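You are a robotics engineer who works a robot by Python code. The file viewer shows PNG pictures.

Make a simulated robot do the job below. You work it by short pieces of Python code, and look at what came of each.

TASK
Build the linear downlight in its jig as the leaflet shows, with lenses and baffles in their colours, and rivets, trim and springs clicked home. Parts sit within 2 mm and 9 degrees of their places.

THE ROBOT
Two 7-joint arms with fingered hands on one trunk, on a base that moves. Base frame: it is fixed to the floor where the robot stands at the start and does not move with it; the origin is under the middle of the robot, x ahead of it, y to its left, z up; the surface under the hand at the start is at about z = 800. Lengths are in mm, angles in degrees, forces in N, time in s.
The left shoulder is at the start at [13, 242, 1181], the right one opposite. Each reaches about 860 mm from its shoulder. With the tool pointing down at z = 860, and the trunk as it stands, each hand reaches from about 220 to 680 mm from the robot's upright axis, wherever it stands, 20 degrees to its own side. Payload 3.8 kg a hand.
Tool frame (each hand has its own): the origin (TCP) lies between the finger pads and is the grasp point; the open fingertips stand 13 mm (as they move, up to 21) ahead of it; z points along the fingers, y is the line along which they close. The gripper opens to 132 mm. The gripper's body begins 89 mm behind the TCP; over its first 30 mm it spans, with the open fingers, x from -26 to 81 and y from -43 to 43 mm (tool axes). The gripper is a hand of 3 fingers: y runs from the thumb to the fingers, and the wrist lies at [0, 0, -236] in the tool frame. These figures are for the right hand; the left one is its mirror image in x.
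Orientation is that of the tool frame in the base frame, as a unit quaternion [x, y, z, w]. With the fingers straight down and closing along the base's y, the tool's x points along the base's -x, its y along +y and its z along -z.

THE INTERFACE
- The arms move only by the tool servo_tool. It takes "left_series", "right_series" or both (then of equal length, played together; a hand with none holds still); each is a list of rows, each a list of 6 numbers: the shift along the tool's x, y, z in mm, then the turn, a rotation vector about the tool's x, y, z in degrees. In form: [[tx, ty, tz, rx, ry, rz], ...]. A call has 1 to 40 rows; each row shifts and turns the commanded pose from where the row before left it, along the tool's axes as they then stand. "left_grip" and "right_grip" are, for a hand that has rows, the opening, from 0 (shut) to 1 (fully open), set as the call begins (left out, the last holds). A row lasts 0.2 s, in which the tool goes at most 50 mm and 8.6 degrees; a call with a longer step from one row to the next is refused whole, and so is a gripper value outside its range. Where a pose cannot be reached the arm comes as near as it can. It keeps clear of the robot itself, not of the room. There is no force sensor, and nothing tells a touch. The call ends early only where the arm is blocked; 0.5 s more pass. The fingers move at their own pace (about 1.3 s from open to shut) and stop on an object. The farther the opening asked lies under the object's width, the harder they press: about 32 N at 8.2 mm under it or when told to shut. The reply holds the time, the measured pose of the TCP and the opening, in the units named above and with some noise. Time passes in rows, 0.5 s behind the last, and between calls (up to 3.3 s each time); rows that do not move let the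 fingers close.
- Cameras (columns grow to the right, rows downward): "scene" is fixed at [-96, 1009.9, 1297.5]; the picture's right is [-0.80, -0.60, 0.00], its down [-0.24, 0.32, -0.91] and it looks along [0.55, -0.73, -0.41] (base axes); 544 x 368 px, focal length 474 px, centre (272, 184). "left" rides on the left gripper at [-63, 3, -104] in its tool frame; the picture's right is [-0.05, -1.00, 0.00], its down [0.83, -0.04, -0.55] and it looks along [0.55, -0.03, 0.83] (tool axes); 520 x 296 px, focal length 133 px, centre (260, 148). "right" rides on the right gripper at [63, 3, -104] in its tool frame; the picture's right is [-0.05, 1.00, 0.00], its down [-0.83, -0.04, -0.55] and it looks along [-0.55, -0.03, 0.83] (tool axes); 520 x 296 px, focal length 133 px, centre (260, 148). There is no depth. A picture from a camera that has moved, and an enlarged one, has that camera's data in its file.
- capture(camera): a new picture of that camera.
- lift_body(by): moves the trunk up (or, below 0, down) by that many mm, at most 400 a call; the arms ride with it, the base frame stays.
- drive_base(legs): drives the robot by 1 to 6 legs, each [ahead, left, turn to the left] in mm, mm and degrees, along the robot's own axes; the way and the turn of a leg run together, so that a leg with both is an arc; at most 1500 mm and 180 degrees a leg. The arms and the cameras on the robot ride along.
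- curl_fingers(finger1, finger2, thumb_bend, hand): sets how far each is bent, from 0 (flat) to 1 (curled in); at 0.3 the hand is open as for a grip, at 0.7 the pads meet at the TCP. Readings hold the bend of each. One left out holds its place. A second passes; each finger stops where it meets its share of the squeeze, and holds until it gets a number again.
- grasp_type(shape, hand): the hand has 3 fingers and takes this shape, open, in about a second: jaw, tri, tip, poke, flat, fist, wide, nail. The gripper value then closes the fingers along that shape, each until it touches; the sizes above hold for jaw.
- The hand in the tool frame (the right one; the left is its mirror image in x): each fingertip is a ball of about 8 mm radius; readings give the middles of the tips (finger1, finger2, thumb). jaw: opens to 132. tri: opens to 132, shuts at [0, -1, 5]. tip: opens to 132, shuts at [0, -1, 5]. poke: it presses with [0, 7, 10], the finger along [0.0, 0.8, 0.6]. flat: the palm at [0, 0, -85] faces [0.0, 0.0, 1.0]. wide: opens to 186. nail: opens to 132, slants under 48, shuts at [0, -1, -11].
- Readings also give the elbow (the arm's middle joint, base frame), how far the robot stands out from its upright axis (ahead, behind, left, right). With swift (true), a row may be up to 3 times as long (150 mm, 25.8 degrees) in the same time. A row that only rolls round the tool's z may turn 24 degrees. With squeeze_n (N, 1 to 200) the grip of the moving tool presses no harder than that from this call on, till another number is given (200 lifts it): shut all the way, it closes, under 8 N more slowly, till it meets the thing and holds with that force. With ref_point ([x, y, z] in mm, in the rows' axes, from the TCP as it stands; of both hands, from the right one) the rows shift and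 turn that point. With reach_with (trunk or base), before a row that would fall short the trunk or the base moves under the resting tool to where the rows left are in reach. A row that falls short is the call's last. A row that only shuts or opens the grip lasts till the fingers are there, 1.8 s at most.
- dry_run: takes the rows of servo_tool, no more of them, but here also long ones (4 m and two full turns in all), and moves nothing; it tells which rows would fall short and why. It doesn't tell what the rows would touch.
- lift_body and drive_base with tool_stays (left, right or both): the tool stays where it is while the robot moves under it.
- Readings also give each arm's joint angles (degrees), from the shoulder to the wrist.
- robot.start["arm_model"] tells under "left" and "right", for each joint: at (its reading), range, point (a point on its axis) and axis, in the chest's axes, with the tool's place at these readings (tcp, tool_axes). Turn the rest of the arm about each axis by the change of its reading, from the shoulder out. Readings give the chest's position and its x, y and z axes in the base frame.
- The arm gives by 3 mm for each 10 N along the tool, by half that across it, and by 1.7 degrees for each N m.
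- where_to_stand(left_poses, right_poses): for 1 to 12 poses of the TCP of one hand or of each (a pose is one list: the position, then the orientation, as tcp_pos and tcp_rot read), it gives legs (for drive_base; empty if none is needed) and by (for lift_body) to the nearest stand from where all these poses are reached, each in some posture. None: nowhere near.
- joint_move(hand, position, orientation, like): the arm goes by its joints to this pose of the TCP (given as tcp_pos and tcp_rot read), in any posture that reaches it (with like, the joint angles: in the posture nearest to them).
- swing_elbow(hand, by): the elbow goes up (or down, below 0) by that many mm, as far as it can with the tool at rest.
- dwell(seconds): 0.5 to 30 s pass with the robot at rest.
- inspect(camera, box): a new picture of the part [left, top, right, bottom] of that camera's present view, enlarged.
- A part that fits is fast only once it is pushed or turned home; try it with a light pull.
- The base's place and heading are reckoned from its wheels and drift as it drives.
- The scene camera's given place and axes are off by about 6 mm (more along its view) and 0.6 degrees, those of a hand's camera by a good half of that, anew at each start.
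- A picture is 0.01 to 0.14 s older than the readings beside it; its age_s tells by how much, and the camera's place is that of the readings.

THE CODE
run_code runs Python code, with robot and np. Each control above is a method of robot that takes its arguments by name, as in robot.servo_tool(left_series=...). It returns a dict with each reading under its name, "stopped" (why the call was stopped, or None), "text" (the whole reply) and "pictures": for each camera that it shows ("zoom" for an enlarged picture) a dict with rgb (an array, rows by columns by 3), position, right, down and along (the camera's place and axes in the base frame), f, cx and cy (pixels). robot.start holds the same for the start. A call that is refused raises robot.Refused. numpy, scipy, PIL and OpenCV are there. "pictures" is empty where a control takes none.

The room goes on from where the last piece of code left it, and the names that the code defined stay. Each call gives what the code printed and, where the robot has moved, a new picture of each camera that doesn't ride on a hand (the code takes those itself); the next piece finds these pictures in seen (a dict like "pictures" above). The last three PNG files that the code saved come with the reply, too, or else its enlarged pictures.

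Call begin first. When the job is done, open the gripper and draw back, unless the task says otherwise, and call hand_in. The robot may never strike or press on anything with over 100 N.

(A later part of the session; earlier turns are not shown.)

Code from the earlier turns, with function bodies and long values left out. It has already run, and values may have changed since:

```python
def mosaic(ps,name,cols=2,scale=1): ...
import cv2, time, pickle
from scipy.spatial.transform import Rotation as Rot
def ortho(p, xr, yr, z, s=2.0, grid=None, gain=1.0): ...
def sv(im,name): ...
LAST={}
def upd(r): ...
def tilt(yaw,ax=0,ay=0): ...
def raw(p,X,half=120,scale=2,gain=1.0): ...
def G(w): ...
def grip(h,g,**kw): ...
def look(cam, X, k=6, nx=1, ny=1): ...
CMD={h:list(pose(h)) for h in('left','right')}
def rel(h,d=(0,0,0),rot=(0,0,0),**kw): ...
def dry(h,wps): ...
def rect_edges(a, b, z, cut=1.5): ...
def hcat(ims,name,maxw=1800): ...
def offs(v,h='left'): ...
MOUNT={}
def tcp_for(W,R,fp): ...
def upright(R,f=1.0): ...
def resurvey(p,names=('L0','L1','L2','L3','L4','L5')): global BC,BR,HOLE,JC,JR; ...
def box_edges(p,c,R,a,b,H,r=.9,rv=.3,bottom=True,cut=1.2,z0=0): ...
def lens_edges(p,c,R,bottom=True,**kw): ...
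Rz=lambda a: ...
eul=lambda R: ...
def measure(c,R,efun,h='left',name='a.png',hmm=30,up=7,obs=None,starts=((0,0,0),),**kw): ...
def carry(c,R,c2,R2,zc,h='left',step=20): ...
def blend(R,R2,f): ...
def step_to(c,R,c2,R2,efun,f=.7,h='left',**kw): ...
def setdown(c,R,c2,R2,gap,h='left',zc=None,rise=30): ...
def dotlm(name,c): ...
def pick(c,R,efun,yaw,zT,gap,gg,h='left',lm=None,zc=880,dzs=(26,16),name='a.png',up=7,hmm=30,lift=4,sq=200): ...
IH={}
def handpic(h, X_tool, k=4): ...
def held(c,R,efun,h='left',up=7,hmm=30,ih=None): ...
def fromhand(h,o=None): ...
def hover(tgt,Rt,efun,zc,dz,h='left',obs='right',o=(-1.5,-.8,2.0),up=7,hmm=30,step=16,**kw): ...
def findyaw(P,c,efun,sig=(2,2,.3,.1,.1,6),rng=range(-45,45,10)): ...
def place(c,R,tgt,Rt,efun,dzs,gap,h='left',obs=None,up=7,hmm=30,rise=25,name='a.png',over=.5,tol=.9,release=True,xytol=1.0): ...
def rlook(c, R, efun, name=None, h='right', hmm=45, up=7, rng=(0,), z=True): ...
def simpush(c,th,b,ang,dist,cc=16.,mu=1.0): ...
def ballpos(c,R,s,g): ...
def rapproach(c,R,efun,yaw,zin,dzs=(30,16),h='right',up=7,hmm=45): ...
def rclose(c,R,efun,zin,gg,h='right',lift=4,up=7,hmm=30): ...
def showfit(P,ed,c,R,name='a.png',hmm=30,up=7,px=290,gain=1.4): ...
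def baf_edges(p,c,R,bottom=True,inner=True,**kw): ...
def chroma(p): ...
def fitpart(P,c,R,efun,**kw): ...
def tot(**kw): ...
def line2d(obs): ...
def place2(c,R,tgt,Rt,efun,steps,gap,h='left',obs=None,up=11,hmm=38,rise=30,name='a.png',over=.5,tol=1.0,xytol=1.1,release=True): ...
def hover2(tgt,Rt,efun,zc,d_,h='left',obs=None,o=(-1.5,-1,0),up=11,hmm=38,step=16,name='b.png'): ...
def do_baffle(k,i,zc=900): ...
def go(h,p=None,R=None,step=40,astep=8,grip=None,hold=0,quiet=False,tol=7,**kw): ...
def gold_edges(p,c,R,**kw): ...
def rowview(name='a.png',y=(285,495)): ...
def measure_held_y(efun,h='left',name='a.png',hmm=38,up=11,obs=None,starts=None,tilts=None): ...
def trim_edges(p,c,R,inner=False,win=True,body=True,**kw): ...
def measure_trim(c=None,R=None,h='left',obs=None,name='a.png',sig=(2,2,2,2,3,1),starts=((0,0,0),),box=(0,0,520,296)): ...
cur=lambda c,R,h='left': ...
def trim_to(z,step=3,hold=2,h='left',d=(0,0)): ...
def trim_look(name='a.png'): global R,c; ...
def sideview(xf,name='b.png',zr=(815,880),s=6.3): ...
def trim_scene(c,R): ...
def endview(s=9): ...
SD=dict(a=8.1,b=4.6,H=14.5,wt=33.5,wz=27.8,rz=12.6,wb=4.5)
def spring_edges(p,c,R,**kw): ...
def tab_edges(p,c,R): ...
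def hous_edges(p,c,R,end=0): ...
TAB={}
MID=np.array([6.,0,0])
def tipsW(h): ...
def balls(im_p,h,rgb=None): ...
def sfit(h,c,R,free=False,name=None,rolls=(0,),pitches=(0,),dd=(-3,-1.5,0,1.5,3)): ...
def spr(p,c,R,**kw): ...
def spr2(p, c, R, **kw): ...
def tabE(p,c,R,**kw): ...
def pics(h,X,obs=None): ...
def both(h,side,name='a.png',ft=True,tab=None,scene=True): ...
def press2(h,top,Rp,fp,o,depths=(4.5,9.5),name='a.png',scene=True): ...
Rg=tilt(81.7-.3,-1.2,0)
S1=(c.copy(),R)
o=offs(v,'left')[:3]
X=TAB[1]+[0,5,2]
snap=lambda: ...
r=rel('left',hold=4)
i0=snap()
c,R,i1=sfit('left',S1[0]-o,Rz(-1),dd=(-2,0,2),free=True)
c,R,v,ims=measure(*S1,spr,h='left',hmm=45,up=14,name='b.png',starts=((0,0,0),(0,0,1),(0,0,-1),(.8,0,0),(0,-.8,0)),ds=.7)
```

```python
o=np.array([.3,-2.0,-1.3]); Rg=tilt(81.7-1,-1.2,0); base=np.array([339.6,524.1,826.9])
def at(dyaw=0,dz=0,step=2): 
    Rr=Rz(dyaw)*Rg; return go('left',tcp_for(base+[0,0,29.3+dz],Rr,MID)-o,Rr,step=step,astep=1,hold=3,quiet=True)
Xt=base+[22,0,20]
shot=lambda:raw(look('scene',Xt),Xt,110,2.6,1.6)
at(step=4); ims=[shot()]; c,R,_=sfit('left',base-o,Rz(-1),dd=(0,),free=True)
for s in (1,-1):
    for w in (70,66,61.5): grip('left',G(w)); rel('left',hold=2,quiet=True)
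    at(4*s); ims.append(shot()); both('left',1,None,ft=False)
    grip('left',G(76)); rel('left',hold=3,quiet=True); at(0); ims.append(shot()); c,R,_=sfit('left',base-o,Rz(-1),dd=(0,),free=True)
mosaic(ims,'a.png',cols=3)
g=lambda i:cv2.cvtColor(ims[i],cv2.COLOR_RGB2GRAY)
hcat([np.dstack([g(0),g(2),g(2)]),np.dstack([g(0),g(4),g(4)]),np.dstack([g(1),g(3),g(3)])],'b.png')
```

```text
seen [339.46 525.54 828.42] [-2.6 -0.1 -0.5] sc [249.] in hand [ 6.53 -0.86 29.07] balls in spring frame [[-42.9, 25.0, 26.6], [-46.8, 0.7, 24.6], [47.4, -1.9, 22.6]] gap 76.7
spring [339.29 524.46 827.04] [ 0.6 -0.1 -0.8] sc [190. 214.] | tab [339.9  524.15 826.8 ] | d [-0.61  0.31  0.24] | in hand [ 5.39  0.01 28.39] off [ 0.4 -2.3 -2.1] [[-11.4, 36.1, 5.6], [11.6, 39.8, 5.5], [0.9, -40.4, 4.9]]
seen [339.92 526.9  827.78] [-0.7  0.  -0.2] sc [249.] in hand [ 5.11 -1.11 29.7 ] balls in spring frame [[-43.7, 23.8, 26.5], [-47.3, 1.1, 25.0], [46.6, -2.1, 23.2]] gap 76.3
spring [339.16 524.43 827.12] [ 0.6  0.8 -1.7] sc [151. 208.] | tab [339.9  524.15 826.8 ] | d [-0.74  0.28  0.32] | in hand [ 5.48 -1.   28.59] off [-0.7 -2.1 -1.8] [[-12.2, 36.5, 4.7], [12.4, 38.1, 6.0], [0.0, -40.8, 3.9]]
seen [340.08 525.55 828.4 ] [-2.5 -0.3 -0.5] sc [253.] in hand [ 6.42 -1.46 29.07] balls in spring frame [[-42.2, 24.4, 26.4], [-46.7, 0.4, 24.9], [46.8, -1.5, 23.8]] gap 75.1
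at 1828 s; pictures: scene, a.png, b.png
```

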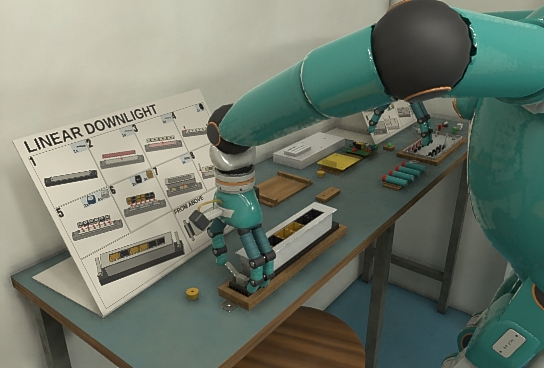

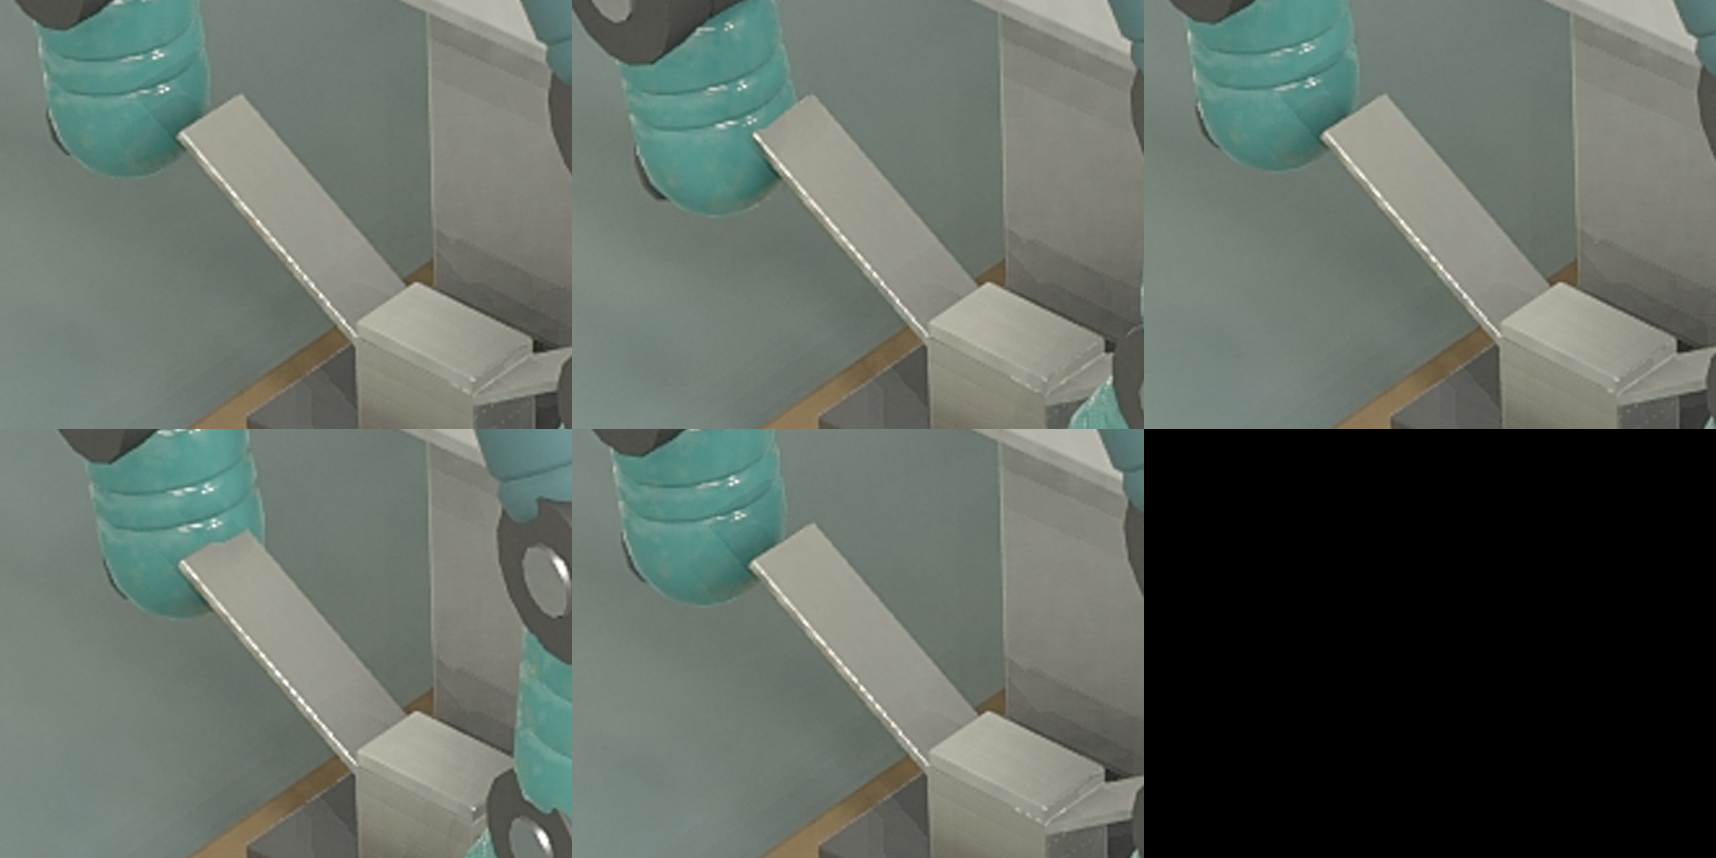

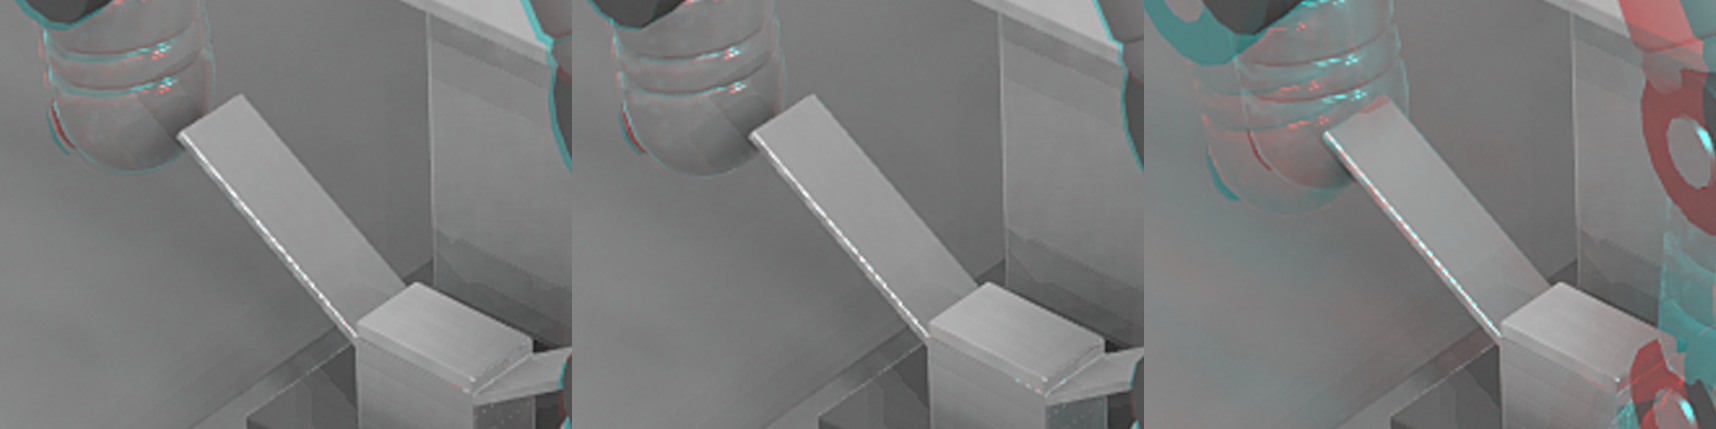

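```python
rel('left',[0,0,40],step=6,quiet=True); rel('left',[0,0,50],step=15,quiet=True)
go('left',(350,500,980),tilt(90),step=20,astep=4,grip=1.0,hold=3,quiet=True)
MIDR=np.array([-6.,0,0])
print(dry('right',[((345,-80,960),tilt(90)),((400,-300,960),tilt(20)),((420,-400,960),tilt(-28.5)),((449,-514,930),tilt(-28.5)),((449,-514,831),tilt(-28.5))]))
print(LAST['left_joint angles'])
```

```text
every row is in reach
[42.5, 110.0, -42.0, 107.3, -73.7, 76.0, 14.8]
at 1832 s; pictures: scene
```

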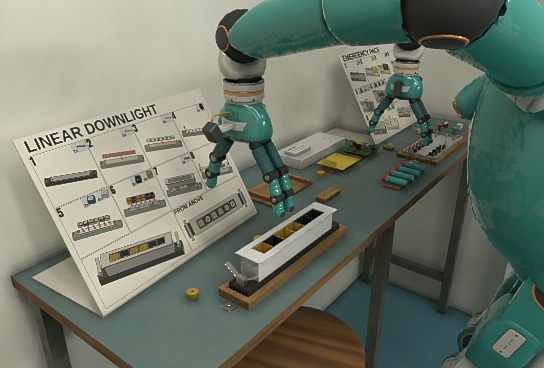

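```python
for p_,R_ in [((345,-80,960),tilt(90)),((385,-200,960),tilt(45)),((400,-300,960),tilt(10)),((420,-400,960),tilt(-28.5)),((440,-470,950),tilt(-28.5)),((449,-514,925),tilt(-28.5))]:
    r=go('right',p_,R_,step=25,astep=6,grip=G(76),hold=1); print(p_,r['right_elbow'],r['right_joint angles'])
    assert r['right_elbow'][1]>-555 or r['right_elbow'][0]>200
upd(robot.dwell(seconds=.5))
q=handpic('right',[0,0,110],k=2)
c2=np.array([449,-514,800.9])
sv(ortho(q,(380,520),(-620,-440),815,5,10,1.6),'a.png')
r_=robot.capture(camera='right')['pictures']['right']; sv(cv2.resize(np.asarray(r_['rgb']).astype(np.uint8),None,fx=2.5,fy=2.5,interpolation=cv2.INTER_CUBIC),'b.png')
```

```text
(345, -80, 960) [327.5, -374.4, 1169.2] [85.1, 47.7, -63.9, 122.8, 88.9, -95.4, -87.9]
(385, -200, 960) [258.9, -471.2, 1183.4] [77.2, 67.3, -59.1, 121.3, 91.0, -92.8, -64.6]
(400, -300, 960) [196.9, -516.8, 1205.1] [71.2, 81.4, -57.6, 117.1, 93.1, -88.2, -47.5]
(420, -400, 960) [153.8, -534.7, 1219.4] [66.2, 89.2, -56.7, 105.5, 95.5, -85.1, -28.5]
(440, -470, 950) [153.3, -538.1, 1217.4] [65.8, 90.6, -59.4, 93.1, 96.9, -83.1, -42.5]
(449, -514, 925) [155.6, -536.6, 1206.7] [62.8, 88.8, -60.0, 83.7, 96.6, -80.6, -51.4]
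at 1842 s; pictures: scene, a.png, b.png
```

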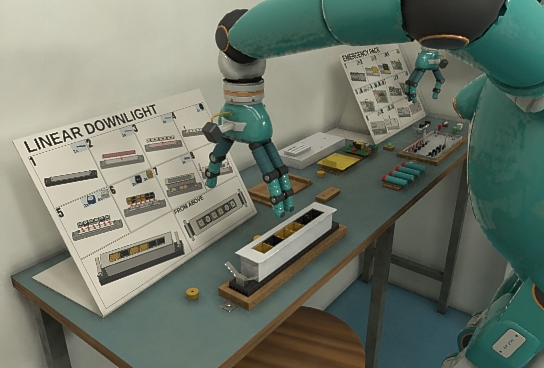

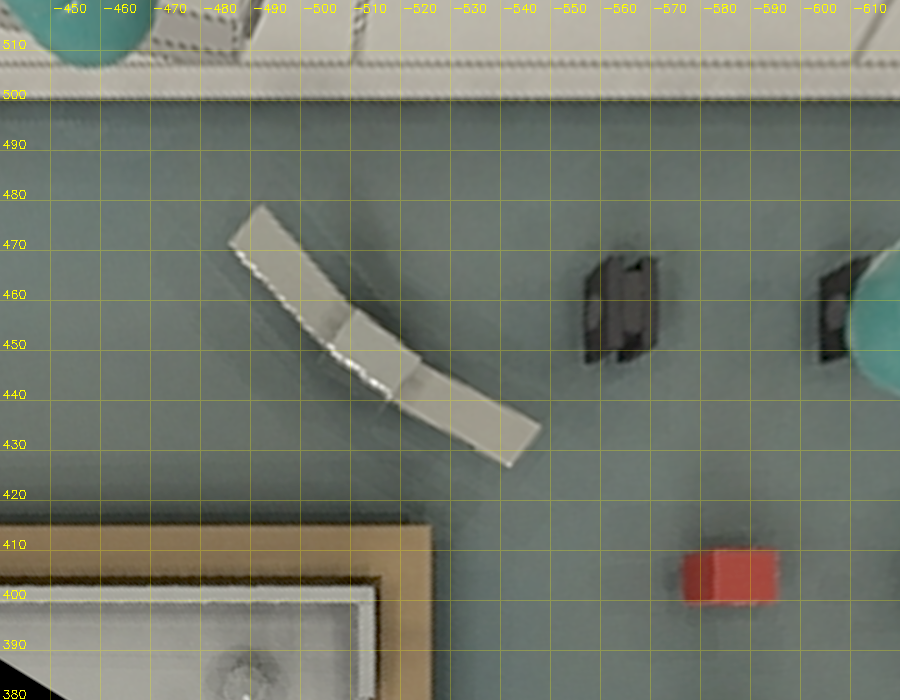

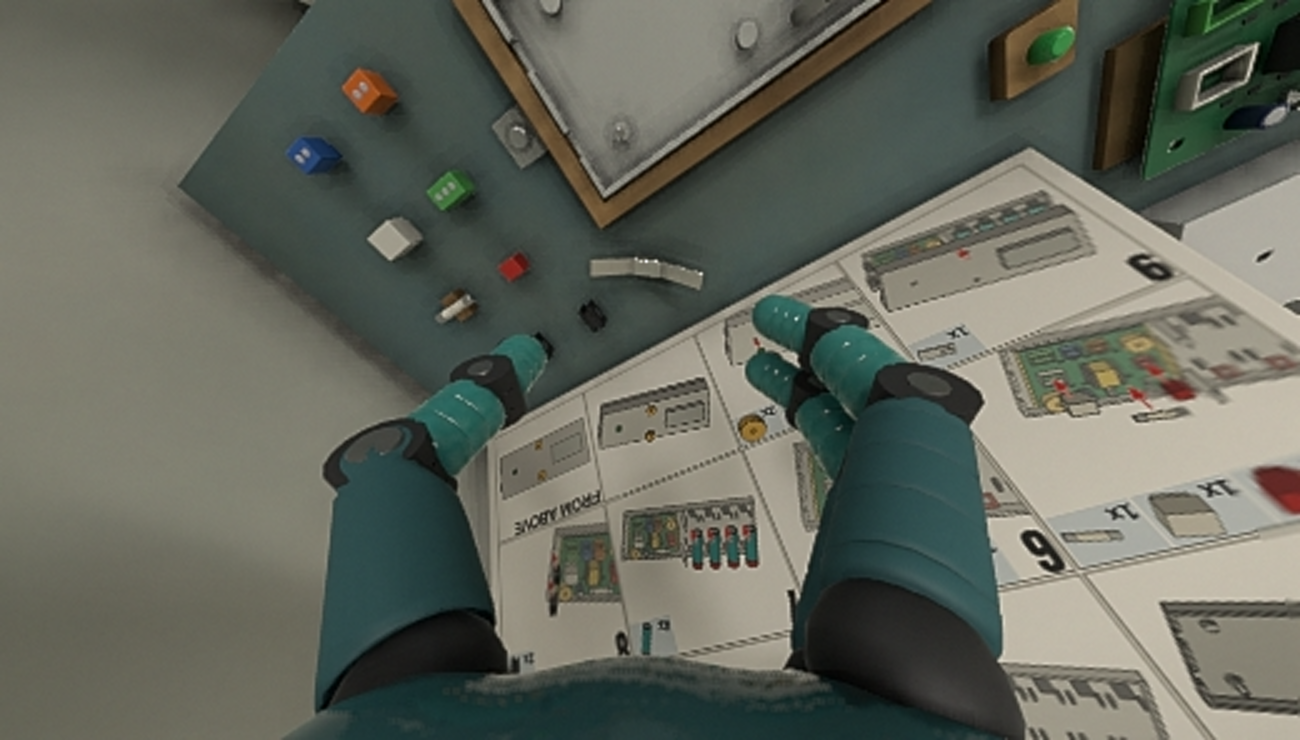

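```python
c2,R2,im=sfit('right',np.array([449.5,-514.5,801.]),Rz(52),dd=(-3,0,3)); ims=list(im)
for dz in (75,48):
    Rg=tilt(eul(R2)[2]+98.3-180,-1.2,0)
    r=go('right',tcp_for(np.r_[c2[:2],c2[2]+dz],Rg,MIDR),Rg,step=8,astep=3,hold=3)
    c2,R2,im=sfit('right',c2,Rz(eul(R2)[2]),dd=(-2,0,2)); ims+=im
print(r['right_elbow']); hcat(ims,'a.png')
```

```text
seen [ 449.02 -514.52  802.22] [-0.   0.  51.5] sc [236.] in hand [ -0.27  -0.45 122.78] balls in spring frame [[42.3, 19.4, 118.6], [47.7, -4.0, 117.7], [-45.6, -7.3, 118.8]] gap 75.6
seen [ 449.48 -514.56  801.68] [-0.  -0.  51.3] sc [270.] in hand [-6.41 -1.38 75.53] balls in spring frame [[41.3, 24.4, 72.3], [46.2, 0.8, 71.4], [-47.2, -0.1, 70.6]] gap 75.6
seen [ 449.28 -515.25  801.5 ] [-0.  -0.  51.1] sc [286.] in hand [-6.18 -1.71 48.16] balls in spring frame [[42.3, 24.3, 44.9], [47.1, 0.7, 44.0], [-46.3, -0.2, 43.2]] gap 75.6
[159.8, -535.9, 1177.5]
at 1847 s; pictures: scene, a.png
```

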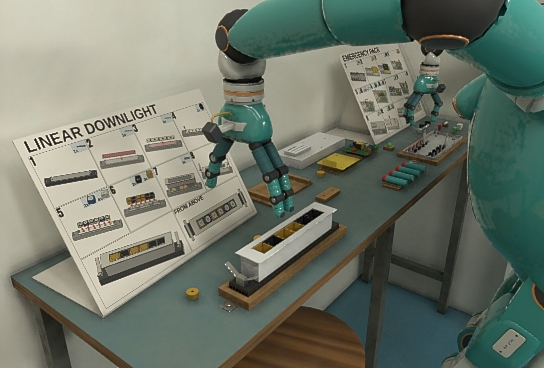

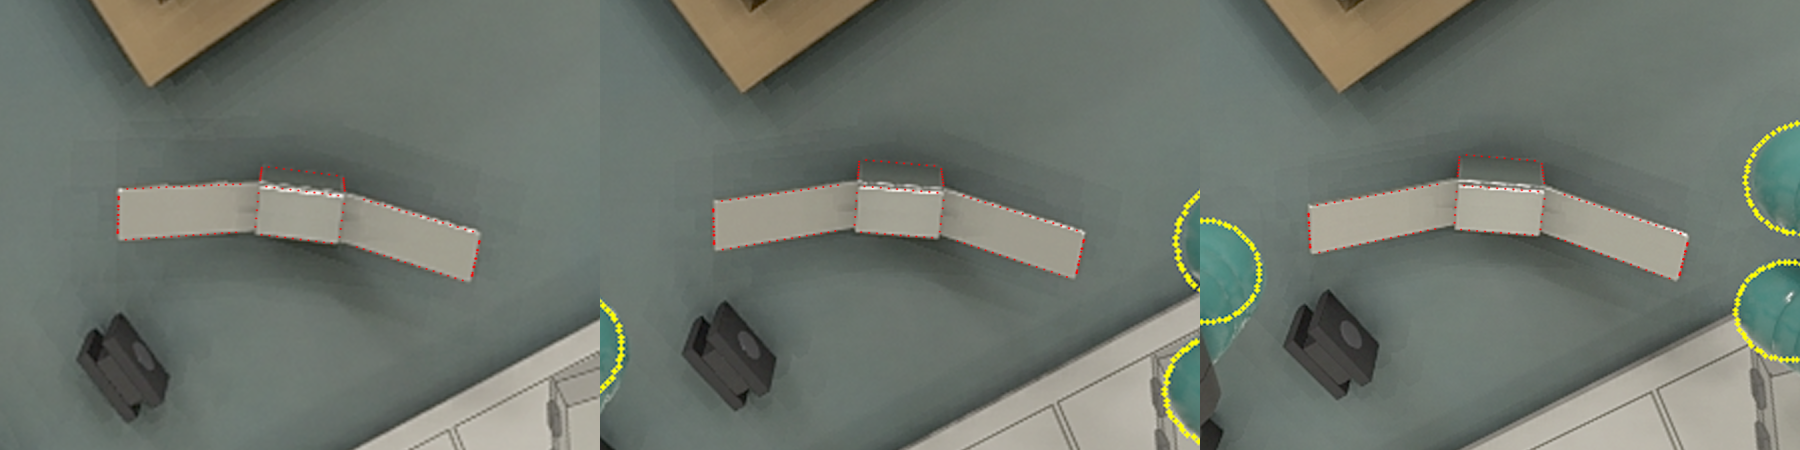

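```python
Rg=tilt(51.2+98.3-180,-1.2,0); c2=np.array([449.35,-515.0,801.5])
r=go('right',tcp_for(c2+[0,0,29.4],Rg,MIDR),Rg,step=3,hold=3)
grip('right',G(70)); rel('right',hold=3)
c2,R2,im=sfit('right',c2,Rz(51.2),dd=(-2,0,2),name='a.png')
```

```text
seen [ 450.02 -514.59  800.52] [-0.   0.  51.4] sc [262.] in hand [-6.36  0.06 30.39] balls in spring frame [[38.4, 24.0, 26.7], [43.0, 0.4, 25.5], [-45.4, -0.2, 24.9]] gap 70.0
at 1851 s; pictures: scene, a.png
```

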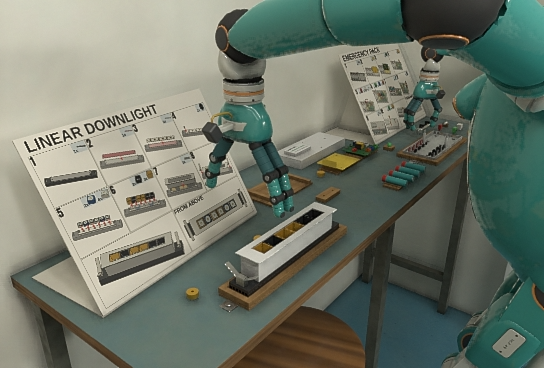

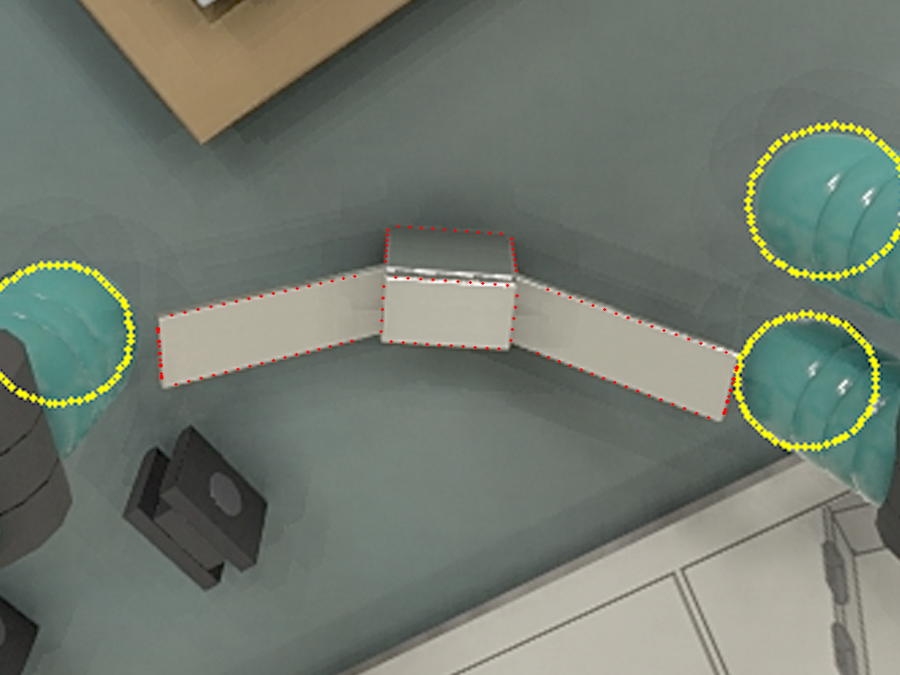

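```python
def sheld(h,name=None,dd=(-1.5,0,1.5)):
    upd(robot.dwell(seconds=.5)); T,Rh=CMD[h]; c,R=fromhand(h); q=handpic(h,IH[h][0]-[0,0,15],k=3)
    ray=c+[0,0,12]-np.array(q['position']); ray/=np.linalg.norm(ray)
    fs=[fitpart([q],c+ray*d+R.apply(s),R,spr2,sig=(2,2,2,2,2,3),ds=.7) for d in dd for s in ((0,0,0),(0,1.3,0),(0,-1.3,0),(1.3,0,0),(-1.3,0,0))]
    f=max(fs,key=lambda f:sum(f[3])); c,R=f[0],f[1]; IH[h]=(Rh.inv().apply(c-T),Rh.inv()*R)
    print('held',c.round(2),eul(R).round(1),'sc',np.round(f[3]),'in hand',IH[h][0].round(2),LAST[h+'_fingertips'])
    return c,R,showfit([q],f[2],c,R,name,hmm=52,up=16,gain=1.6,px=400)
rel('right',R2.apply([.8,0,0])+[0,0,-.4],step=1,hold=2)
grip('right',G(66),squeeze_n=200); rel('right',hold=3); grip('right',G(61),squeeze_n=200); rel('right',hold=4)
IH['right']=(np.array([-6.2,-.6,30.]),CMD['right'][1].inv()*R2)
c2,R2,i1=sheld('right')
rel('right',[0,0,5],step=1.5,hold=3)
c2,R2,i2=sheld('right'); hcat(i1+i2,'a.png')
```

```text
held [ 456.88 -515.22  790.63] [ -1.2 -10.   65.8] sc [72.] in hand [-12.48   2.    39.92] [[12.2, 38.5, 4.5], [-11.7, 37.8, 4.6], [-0.1, -38.2, 4.1]]
held [ 451.7  -510.97  802.78] [ 8.4 -8.3 64.1] sc [80.] in hand [-5.87  3.19 32.79] [[12.2, 38.5, 4.5], [-11.7, 37.8, 4.6], [-0.1, -38.2, 4.1]]
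at 1858 s; pictures: scene, a.png
```

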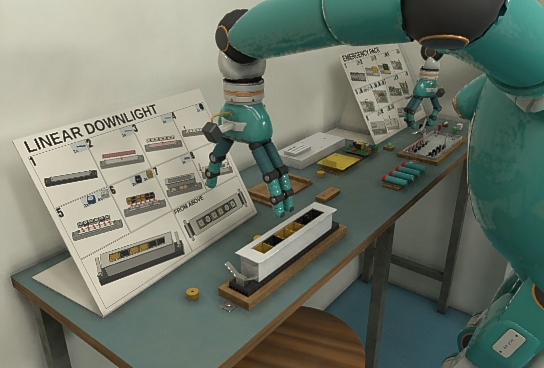

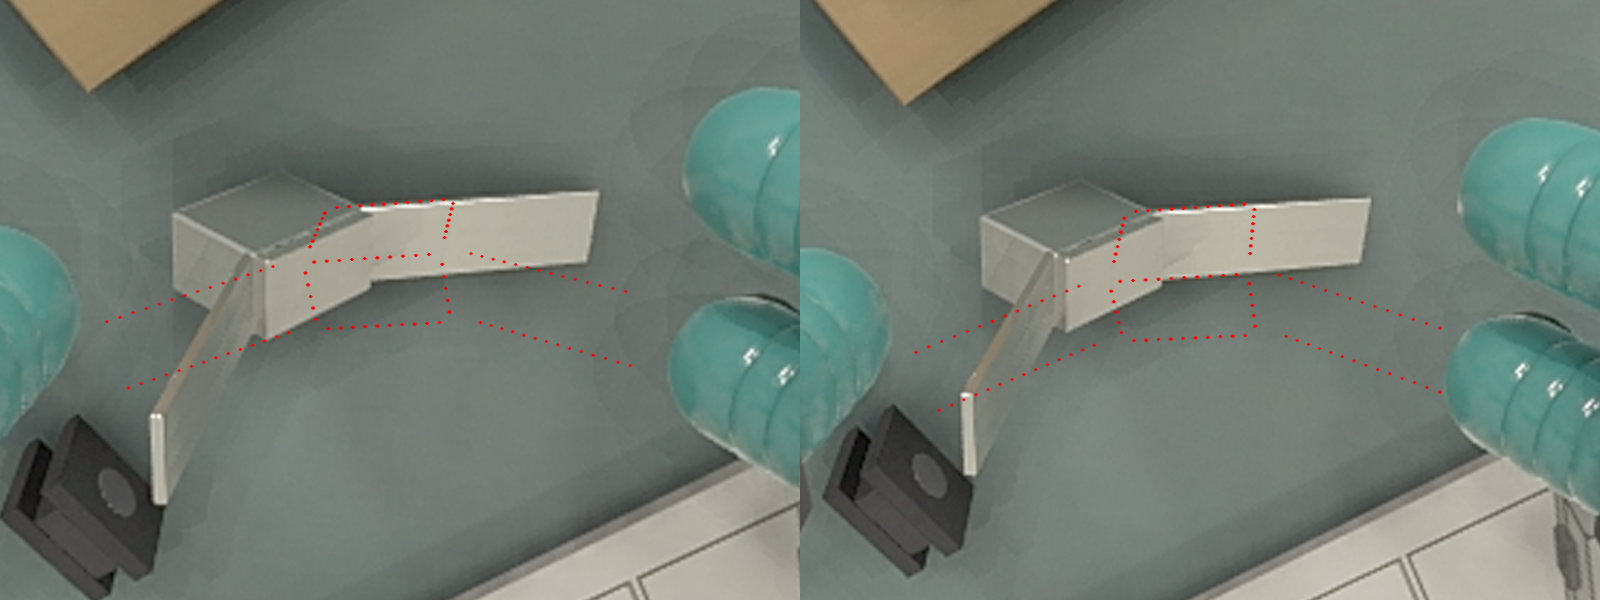

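```python
grip('right',G(72)); rel('right',hold=2); rel('right',[0,0,45],step=4,hold=3)
upd(robot.dwell(seconds=.5))
qa=handpic('right',[0,0,70],k=2)
sv(ortho(qa,(380,520),(-620,-440),815,5,10,1.6),'a.png')
def sprT(p,c,R,**kw):
    d=SD; a,b,H=d['a'],d['b'],d['H']; o_=R.inv().apply(np.array(p['position'])-c); E=[]
    E+=rect_edges(a,b,H,cut=.6); sy=np.sign(o_[1]); sx=np.sign(o_[0])
    if abs(o_[1])>b+5:
        E.append(((-a+.6,sy*b,0),(a-.6,sy*b,0)))
        for s in (1,-1): E.append(((s*a,sy*b,.6),(s*a,sy*b,d['rz']-1.5)))
    if abs(o_[0])>a+20: E.append(((sx*a,-b+.5,0),(sx*a,b-.5,0)))
    for s in (1,-1):
        for t in (1,-1):
            A=np.array([s*a,t*d['wb'],d['rz']]); B=np.array([s*d['wt'],t*d['wb'],d['wz']]); E.append((A+(B-A)*.25,A+(B-A)*.97))
        E+=[((s*d['wt'],-d['wb']+.5,d['wz']),(s*d['wt'],d['wb']-.5,d['wz']))]*2
    return E
def tipped(xy,yaw,pit=48,z=801.):
    R=Rz(yaw)*Rot.from_euler('y',pit,degrees=True); return np.r_[xy,z]-R.apply([8.35,0,0]),R
qb=handpic('right',[0,-10,60],k=3)
sv(raw(qb,np.array([445,-522,820]),260,1.8,1.5),'b.png'); print(CMD['right'][0])
```

```text
[ 444.68 -511.33  880.5 ]
at 1863 s; pictures: scene, a.png, b.png
```

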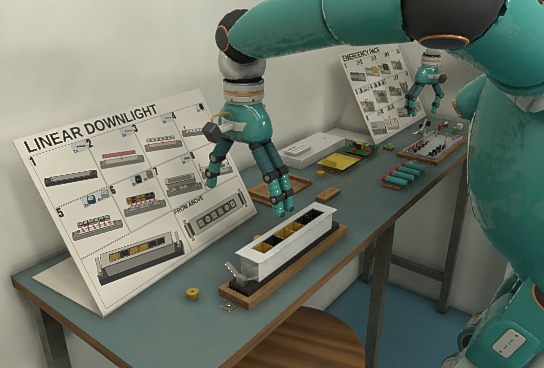

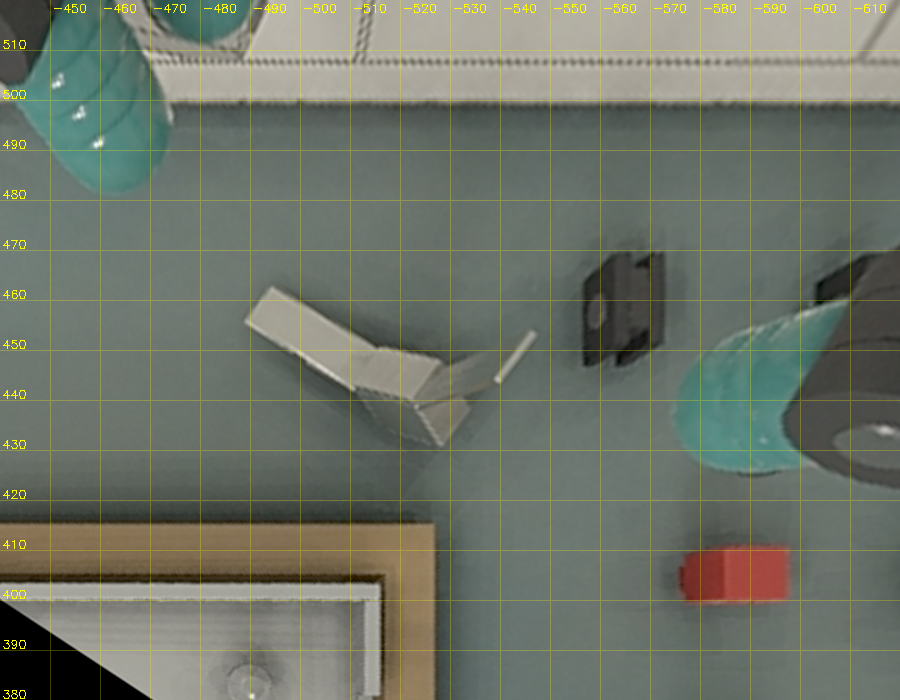

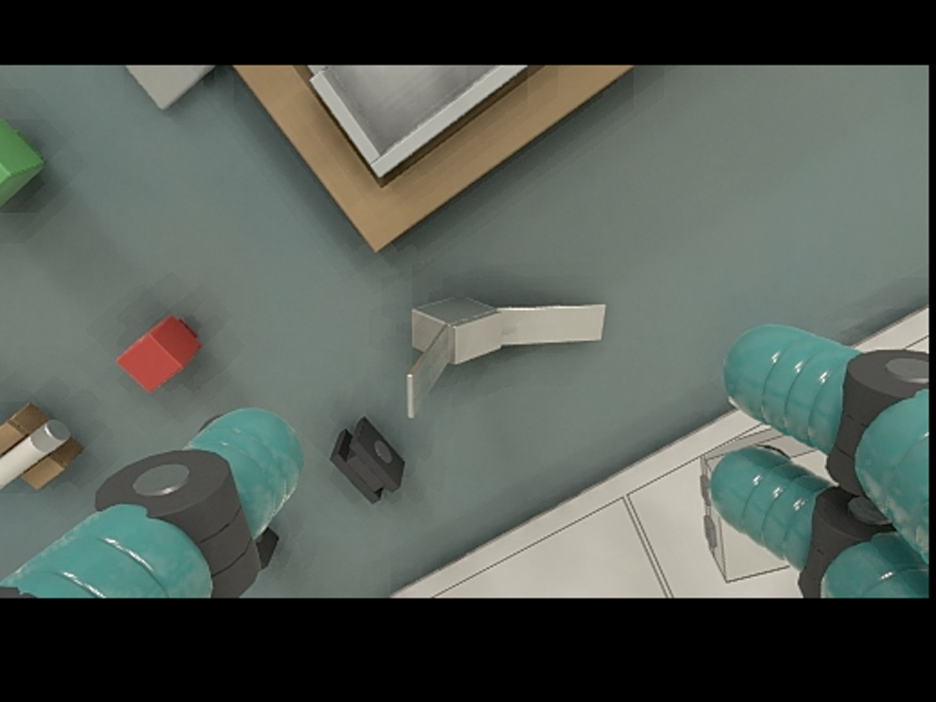

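```python
best=None
for dx in (-3,0,3):
  for dy in (-3,0,3):
    for yw in (50,56):
        f_=fitpart([qb],*tipped((443+dx,-517+dy),yw),sprT,sig=(3,3,1,.3,1,4),ds=.7)
        if best is None or sum(f_[3])>sum(best[3]): best=f_
cT,RT=best[0],best[1]; print(cT,eul(RT),best[3],'pivot',cT+RT.apply([8.35,0,0]),'low tip',cT+RT.apply([33.25,0,28]),'high tip',cT+RT.apply([-33.25,0,28]))
showfit([qb],best[2],cT,RT,'a.png',hmm=50,up=20,px=450,gain=1.5)
rel('right',[0,0,25],step=8)
ims=[]
for sh in ('tip','tri'):
    upd(robot.grasp_type(shape=sh,hand='right'))
    for w in (30,8):
        grip('right',G(w)); r=rel('right',hold=4); print(sh,w,r['right_finger_gap'],r['right_fingertips'],r['right_bend'])
    ims.append(raw(handpic('right',[0,0,0],k=2),CMD['right'][0],200,1.6,1.4))
hcat(ims,'b.png')
```

```text
[ 437.43 -526.54  808.96] [ 0.55 47.57 52.18] [200.02756112064375] pivot [ 440.88 -522.09  802.79] low tip [ 464.07 -492.66  803.31] high tip [ 436.55 -528.11  852.39]
tip 30 28.2 [[12.1, 23.6, 6.3], [-12.3, 21.4, 6.2], [-0.3, -24.0, 4.0]] [0.61, 0.61, 0.61]
tip 8 8.3 [[12.0, 11.5, 5.6], [-12.4, 11.8, 4.8], [-0.2, -13.1, 3.5]] [0.68, 0.68, 0.67]
tri 30 28.5 [[12.2, 22.4, 4.5], [-12.0, 23.6, 5.1], [-0.6, -24.6, 4.3]] [0.61, 0.61, 0.62]
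tri 8 8.1 [[12.3, 11.8, 5.1], [-11.6, 12.6, 5.4], [0.6, -13.0, 4.3]] [0.68, 0.68, 0.67]
at 1878 s; pictures: scene, a.png, b.png
```

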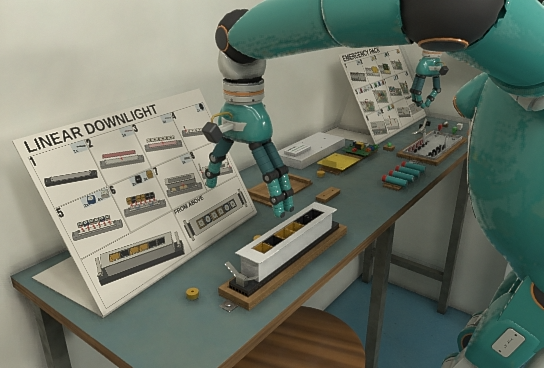

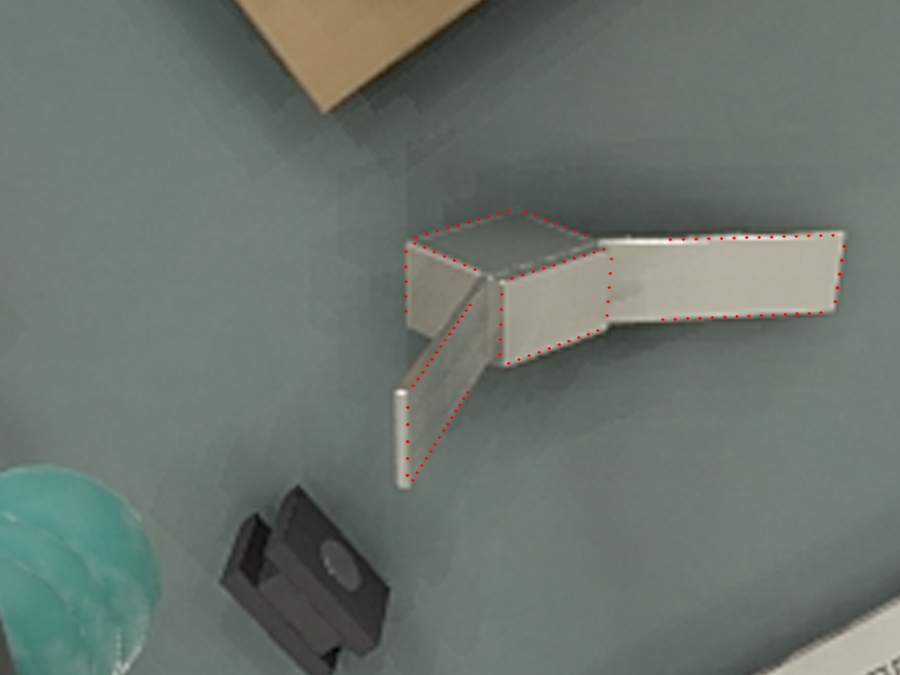

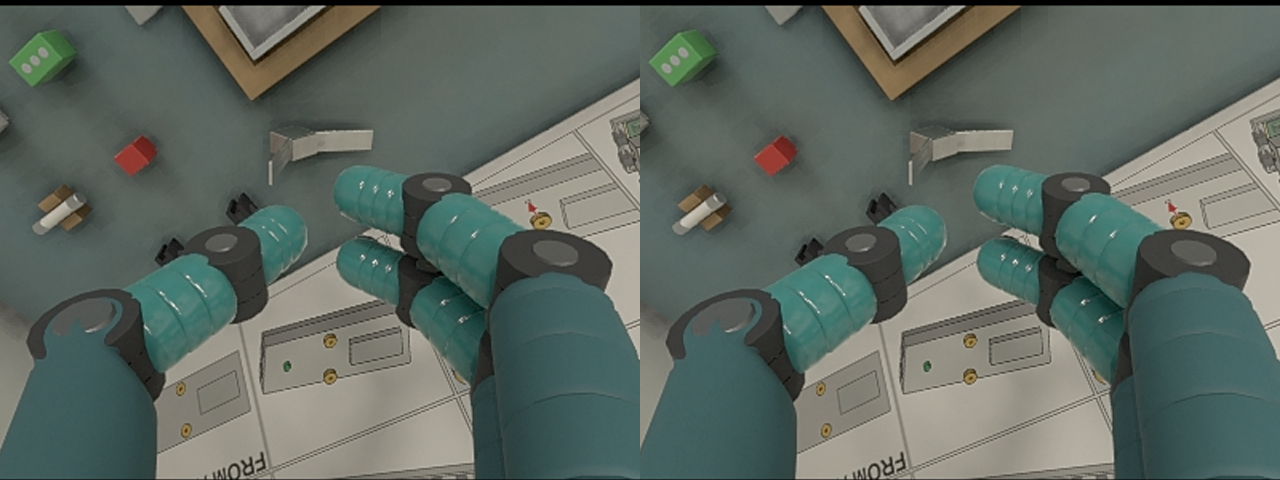

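```python
upd(robot.grasp_type(shape='jaw',hand='right')); grip('right',G(76)); r=rel('right',hold=5); print(r['right_fingertips'])
def tfit(cT,RT,name='a.png'):
    upd(robot.dwell(seconds=.5)); T,Rh=CMD['right']; X=cT+RT.apply([0,0,18]); q=handpic('right',Rh.inv().apply(X-T),k=3)
    ray=X-np.array(q['position']); ray/=np.linalg.norm(ray)
    b=max((fitpart([q],cT+ray*d+np.array(s),RT,sprT,sig=(3,3,2,.3,.5,4),ds=.7) for d in (-2,0,2) for s in ((0,0,0),(1.5,0,0),(-1.5,0,0),(0,1.5,0),(0,-1.5,0))),key=lambda f:sum(f[3]))
    cT,RT=b[0],b[1]; pv=cT+RT.apply([8.35,0,0]); A=Rz(eul(RT)[2])
    print(eul(RT).round(1),np.round(b[3]),'pivot',pv.round(1),'balls',[A.inv().apply(t-pv).round(1).tolist() for t in tipsW('right')])
    q2=dict(q); q2['rgb']=balls(q,'right'); return cT,RT,pv,A,showfit([q2],b[2],cT,RT,name,hmm=60,up=22,px=400,gain=1.5)
pv=cT+RT.apply([8.35,0,0]); A=Rz(52.2); Rg=tilt(52.2+98.3-180,-1.2,0); f2=np.array(r['right_fingertips'][1])
go('right',tcp_for(pv+A.apply([11,0,70]),Rg,f2),Rg,step=8,hold=2)
cT,RT,pv,A,i1=tfit(cT,RT,None)
go('right',tcp_for(pv+A.apply([9,0,43]),Rg,f2),Rg,step=4,hold=2)
cT,RT,pv,A,i2=tfit(cT,RT,None); hcat(i1+i2,'a.png')
```

```text
[[12.8, 45.0, 3.9], [-12.2, 45.1, 4.7], [-0.4, -46.6, 4.4]]
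[ 0.4 47.4 52.6] [190.] pivot [ 439.3 -522.1  806.4] balls [[8.4, 23.5, 67.2], [12.0, -1.3, 66.4], [-80.5, -2.2, 64.8]]
[ 0.1 47.3 52.2] [165.] pivot [ 438.5 -522.4  805.1] balls [[6.0, 24.3, 45.1], [9.7, -0.4, 44.3], [-82.7, -2.0, 42.7]]
at 1887 s; pictures: scene, a.png
```

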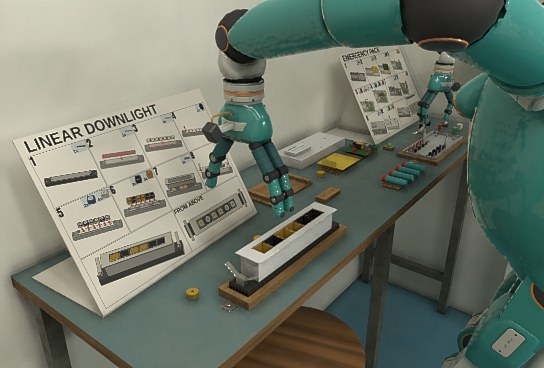

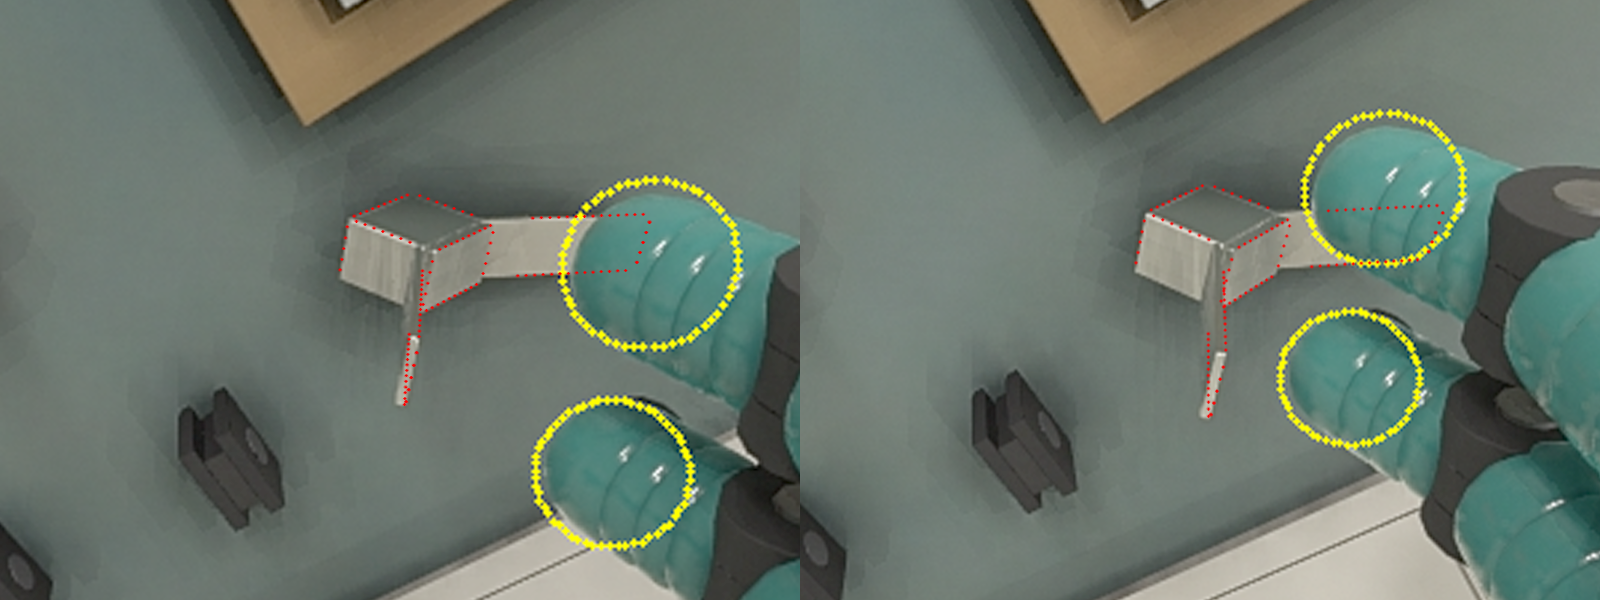

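```python
T,Rh=CMD['right']; cam=T+Rh.apply(MOUNT['right'][0]); ray=(cT+RT.apply([0,0,12]))-cam; ray/=np.linalg.norm(ray)
pvt=pv+ray*(801.3-pv[2])/ray[2]; print(pvt)
ims=[]
snapR=lambda X:raw(handpic('right',CMD['right'][1].inv().apply(X-CMD['right'][0]),k=3),X,170,1.3,1.5)
for xp in (7,0,-5,-10):
    go('right',tcp_for(pvt+A.apply([xp,0,43.5]),Rg,f2),Rg,step=1.2,hold=3); ims.append(snapR(pvt+[0,0,22]))
hcat(ims,'a.png')
```

```text
[ 440.79 -522.57  801.3 ]
at 1894 s; pictures: scene, a.png
```

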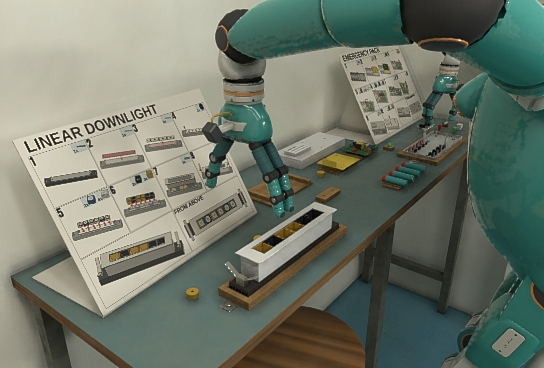

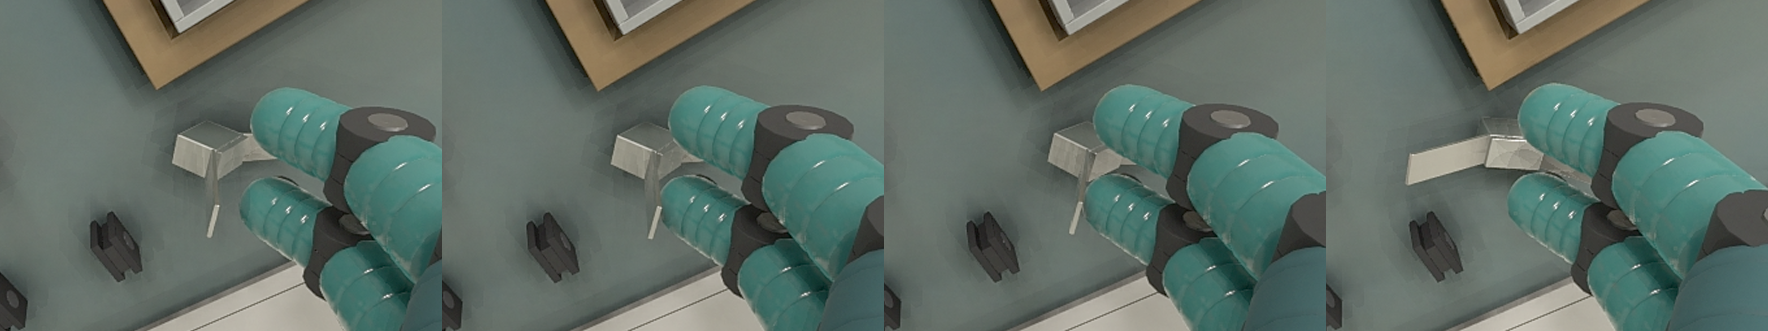

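```python
rel('right',[0,0,22],step=5)
c2=pvt-A.apply([8.35,0,0]); Rg=tilt(52.2+98.3-180,0,0)
go('right',tcp_for(c2+[0,0,68],Rg,MIDR),Rg,step=8,hold=3)
c2,R2,i1=sfit('right',c2,Rz(52.2),dd=(-2,0,2))
Rg=tilt(eul(R2)[2]+98.3-180,0,0)
go('right',tcp_for(c2+[0,0,45],Rg,MIDR),Rg,step=5,hold=3)
c2,R2,i2=sfit('right',c2,Rz(eul(R2)[2]),dd=(-2,0,2)); hcat(i1+i2,'a.png')
```

```text
seen [ 435.79 -529.67  802.07] [-0.   0.  52.8] sc [270.] in hand [-6.36 -0.39 67.23] balls in spring frame [[42.4, 25.0, 63.3], [45.8, 0.3, 62.5], [-46.6, -0.3, 62.8]] gap 76.0
seen [ 435.45 -529.03  801.54] [-0.   0.  52.9] sc [284.] in hand [-5.39  0.4  45.54] balls in spring frame [[41.6, 24.4, 41.6], [45.2, -0.4, 40.8], [-47.2, -1.8, 41.1]] gap 76.0
at 1900 s; pictures: scene, a.png
```

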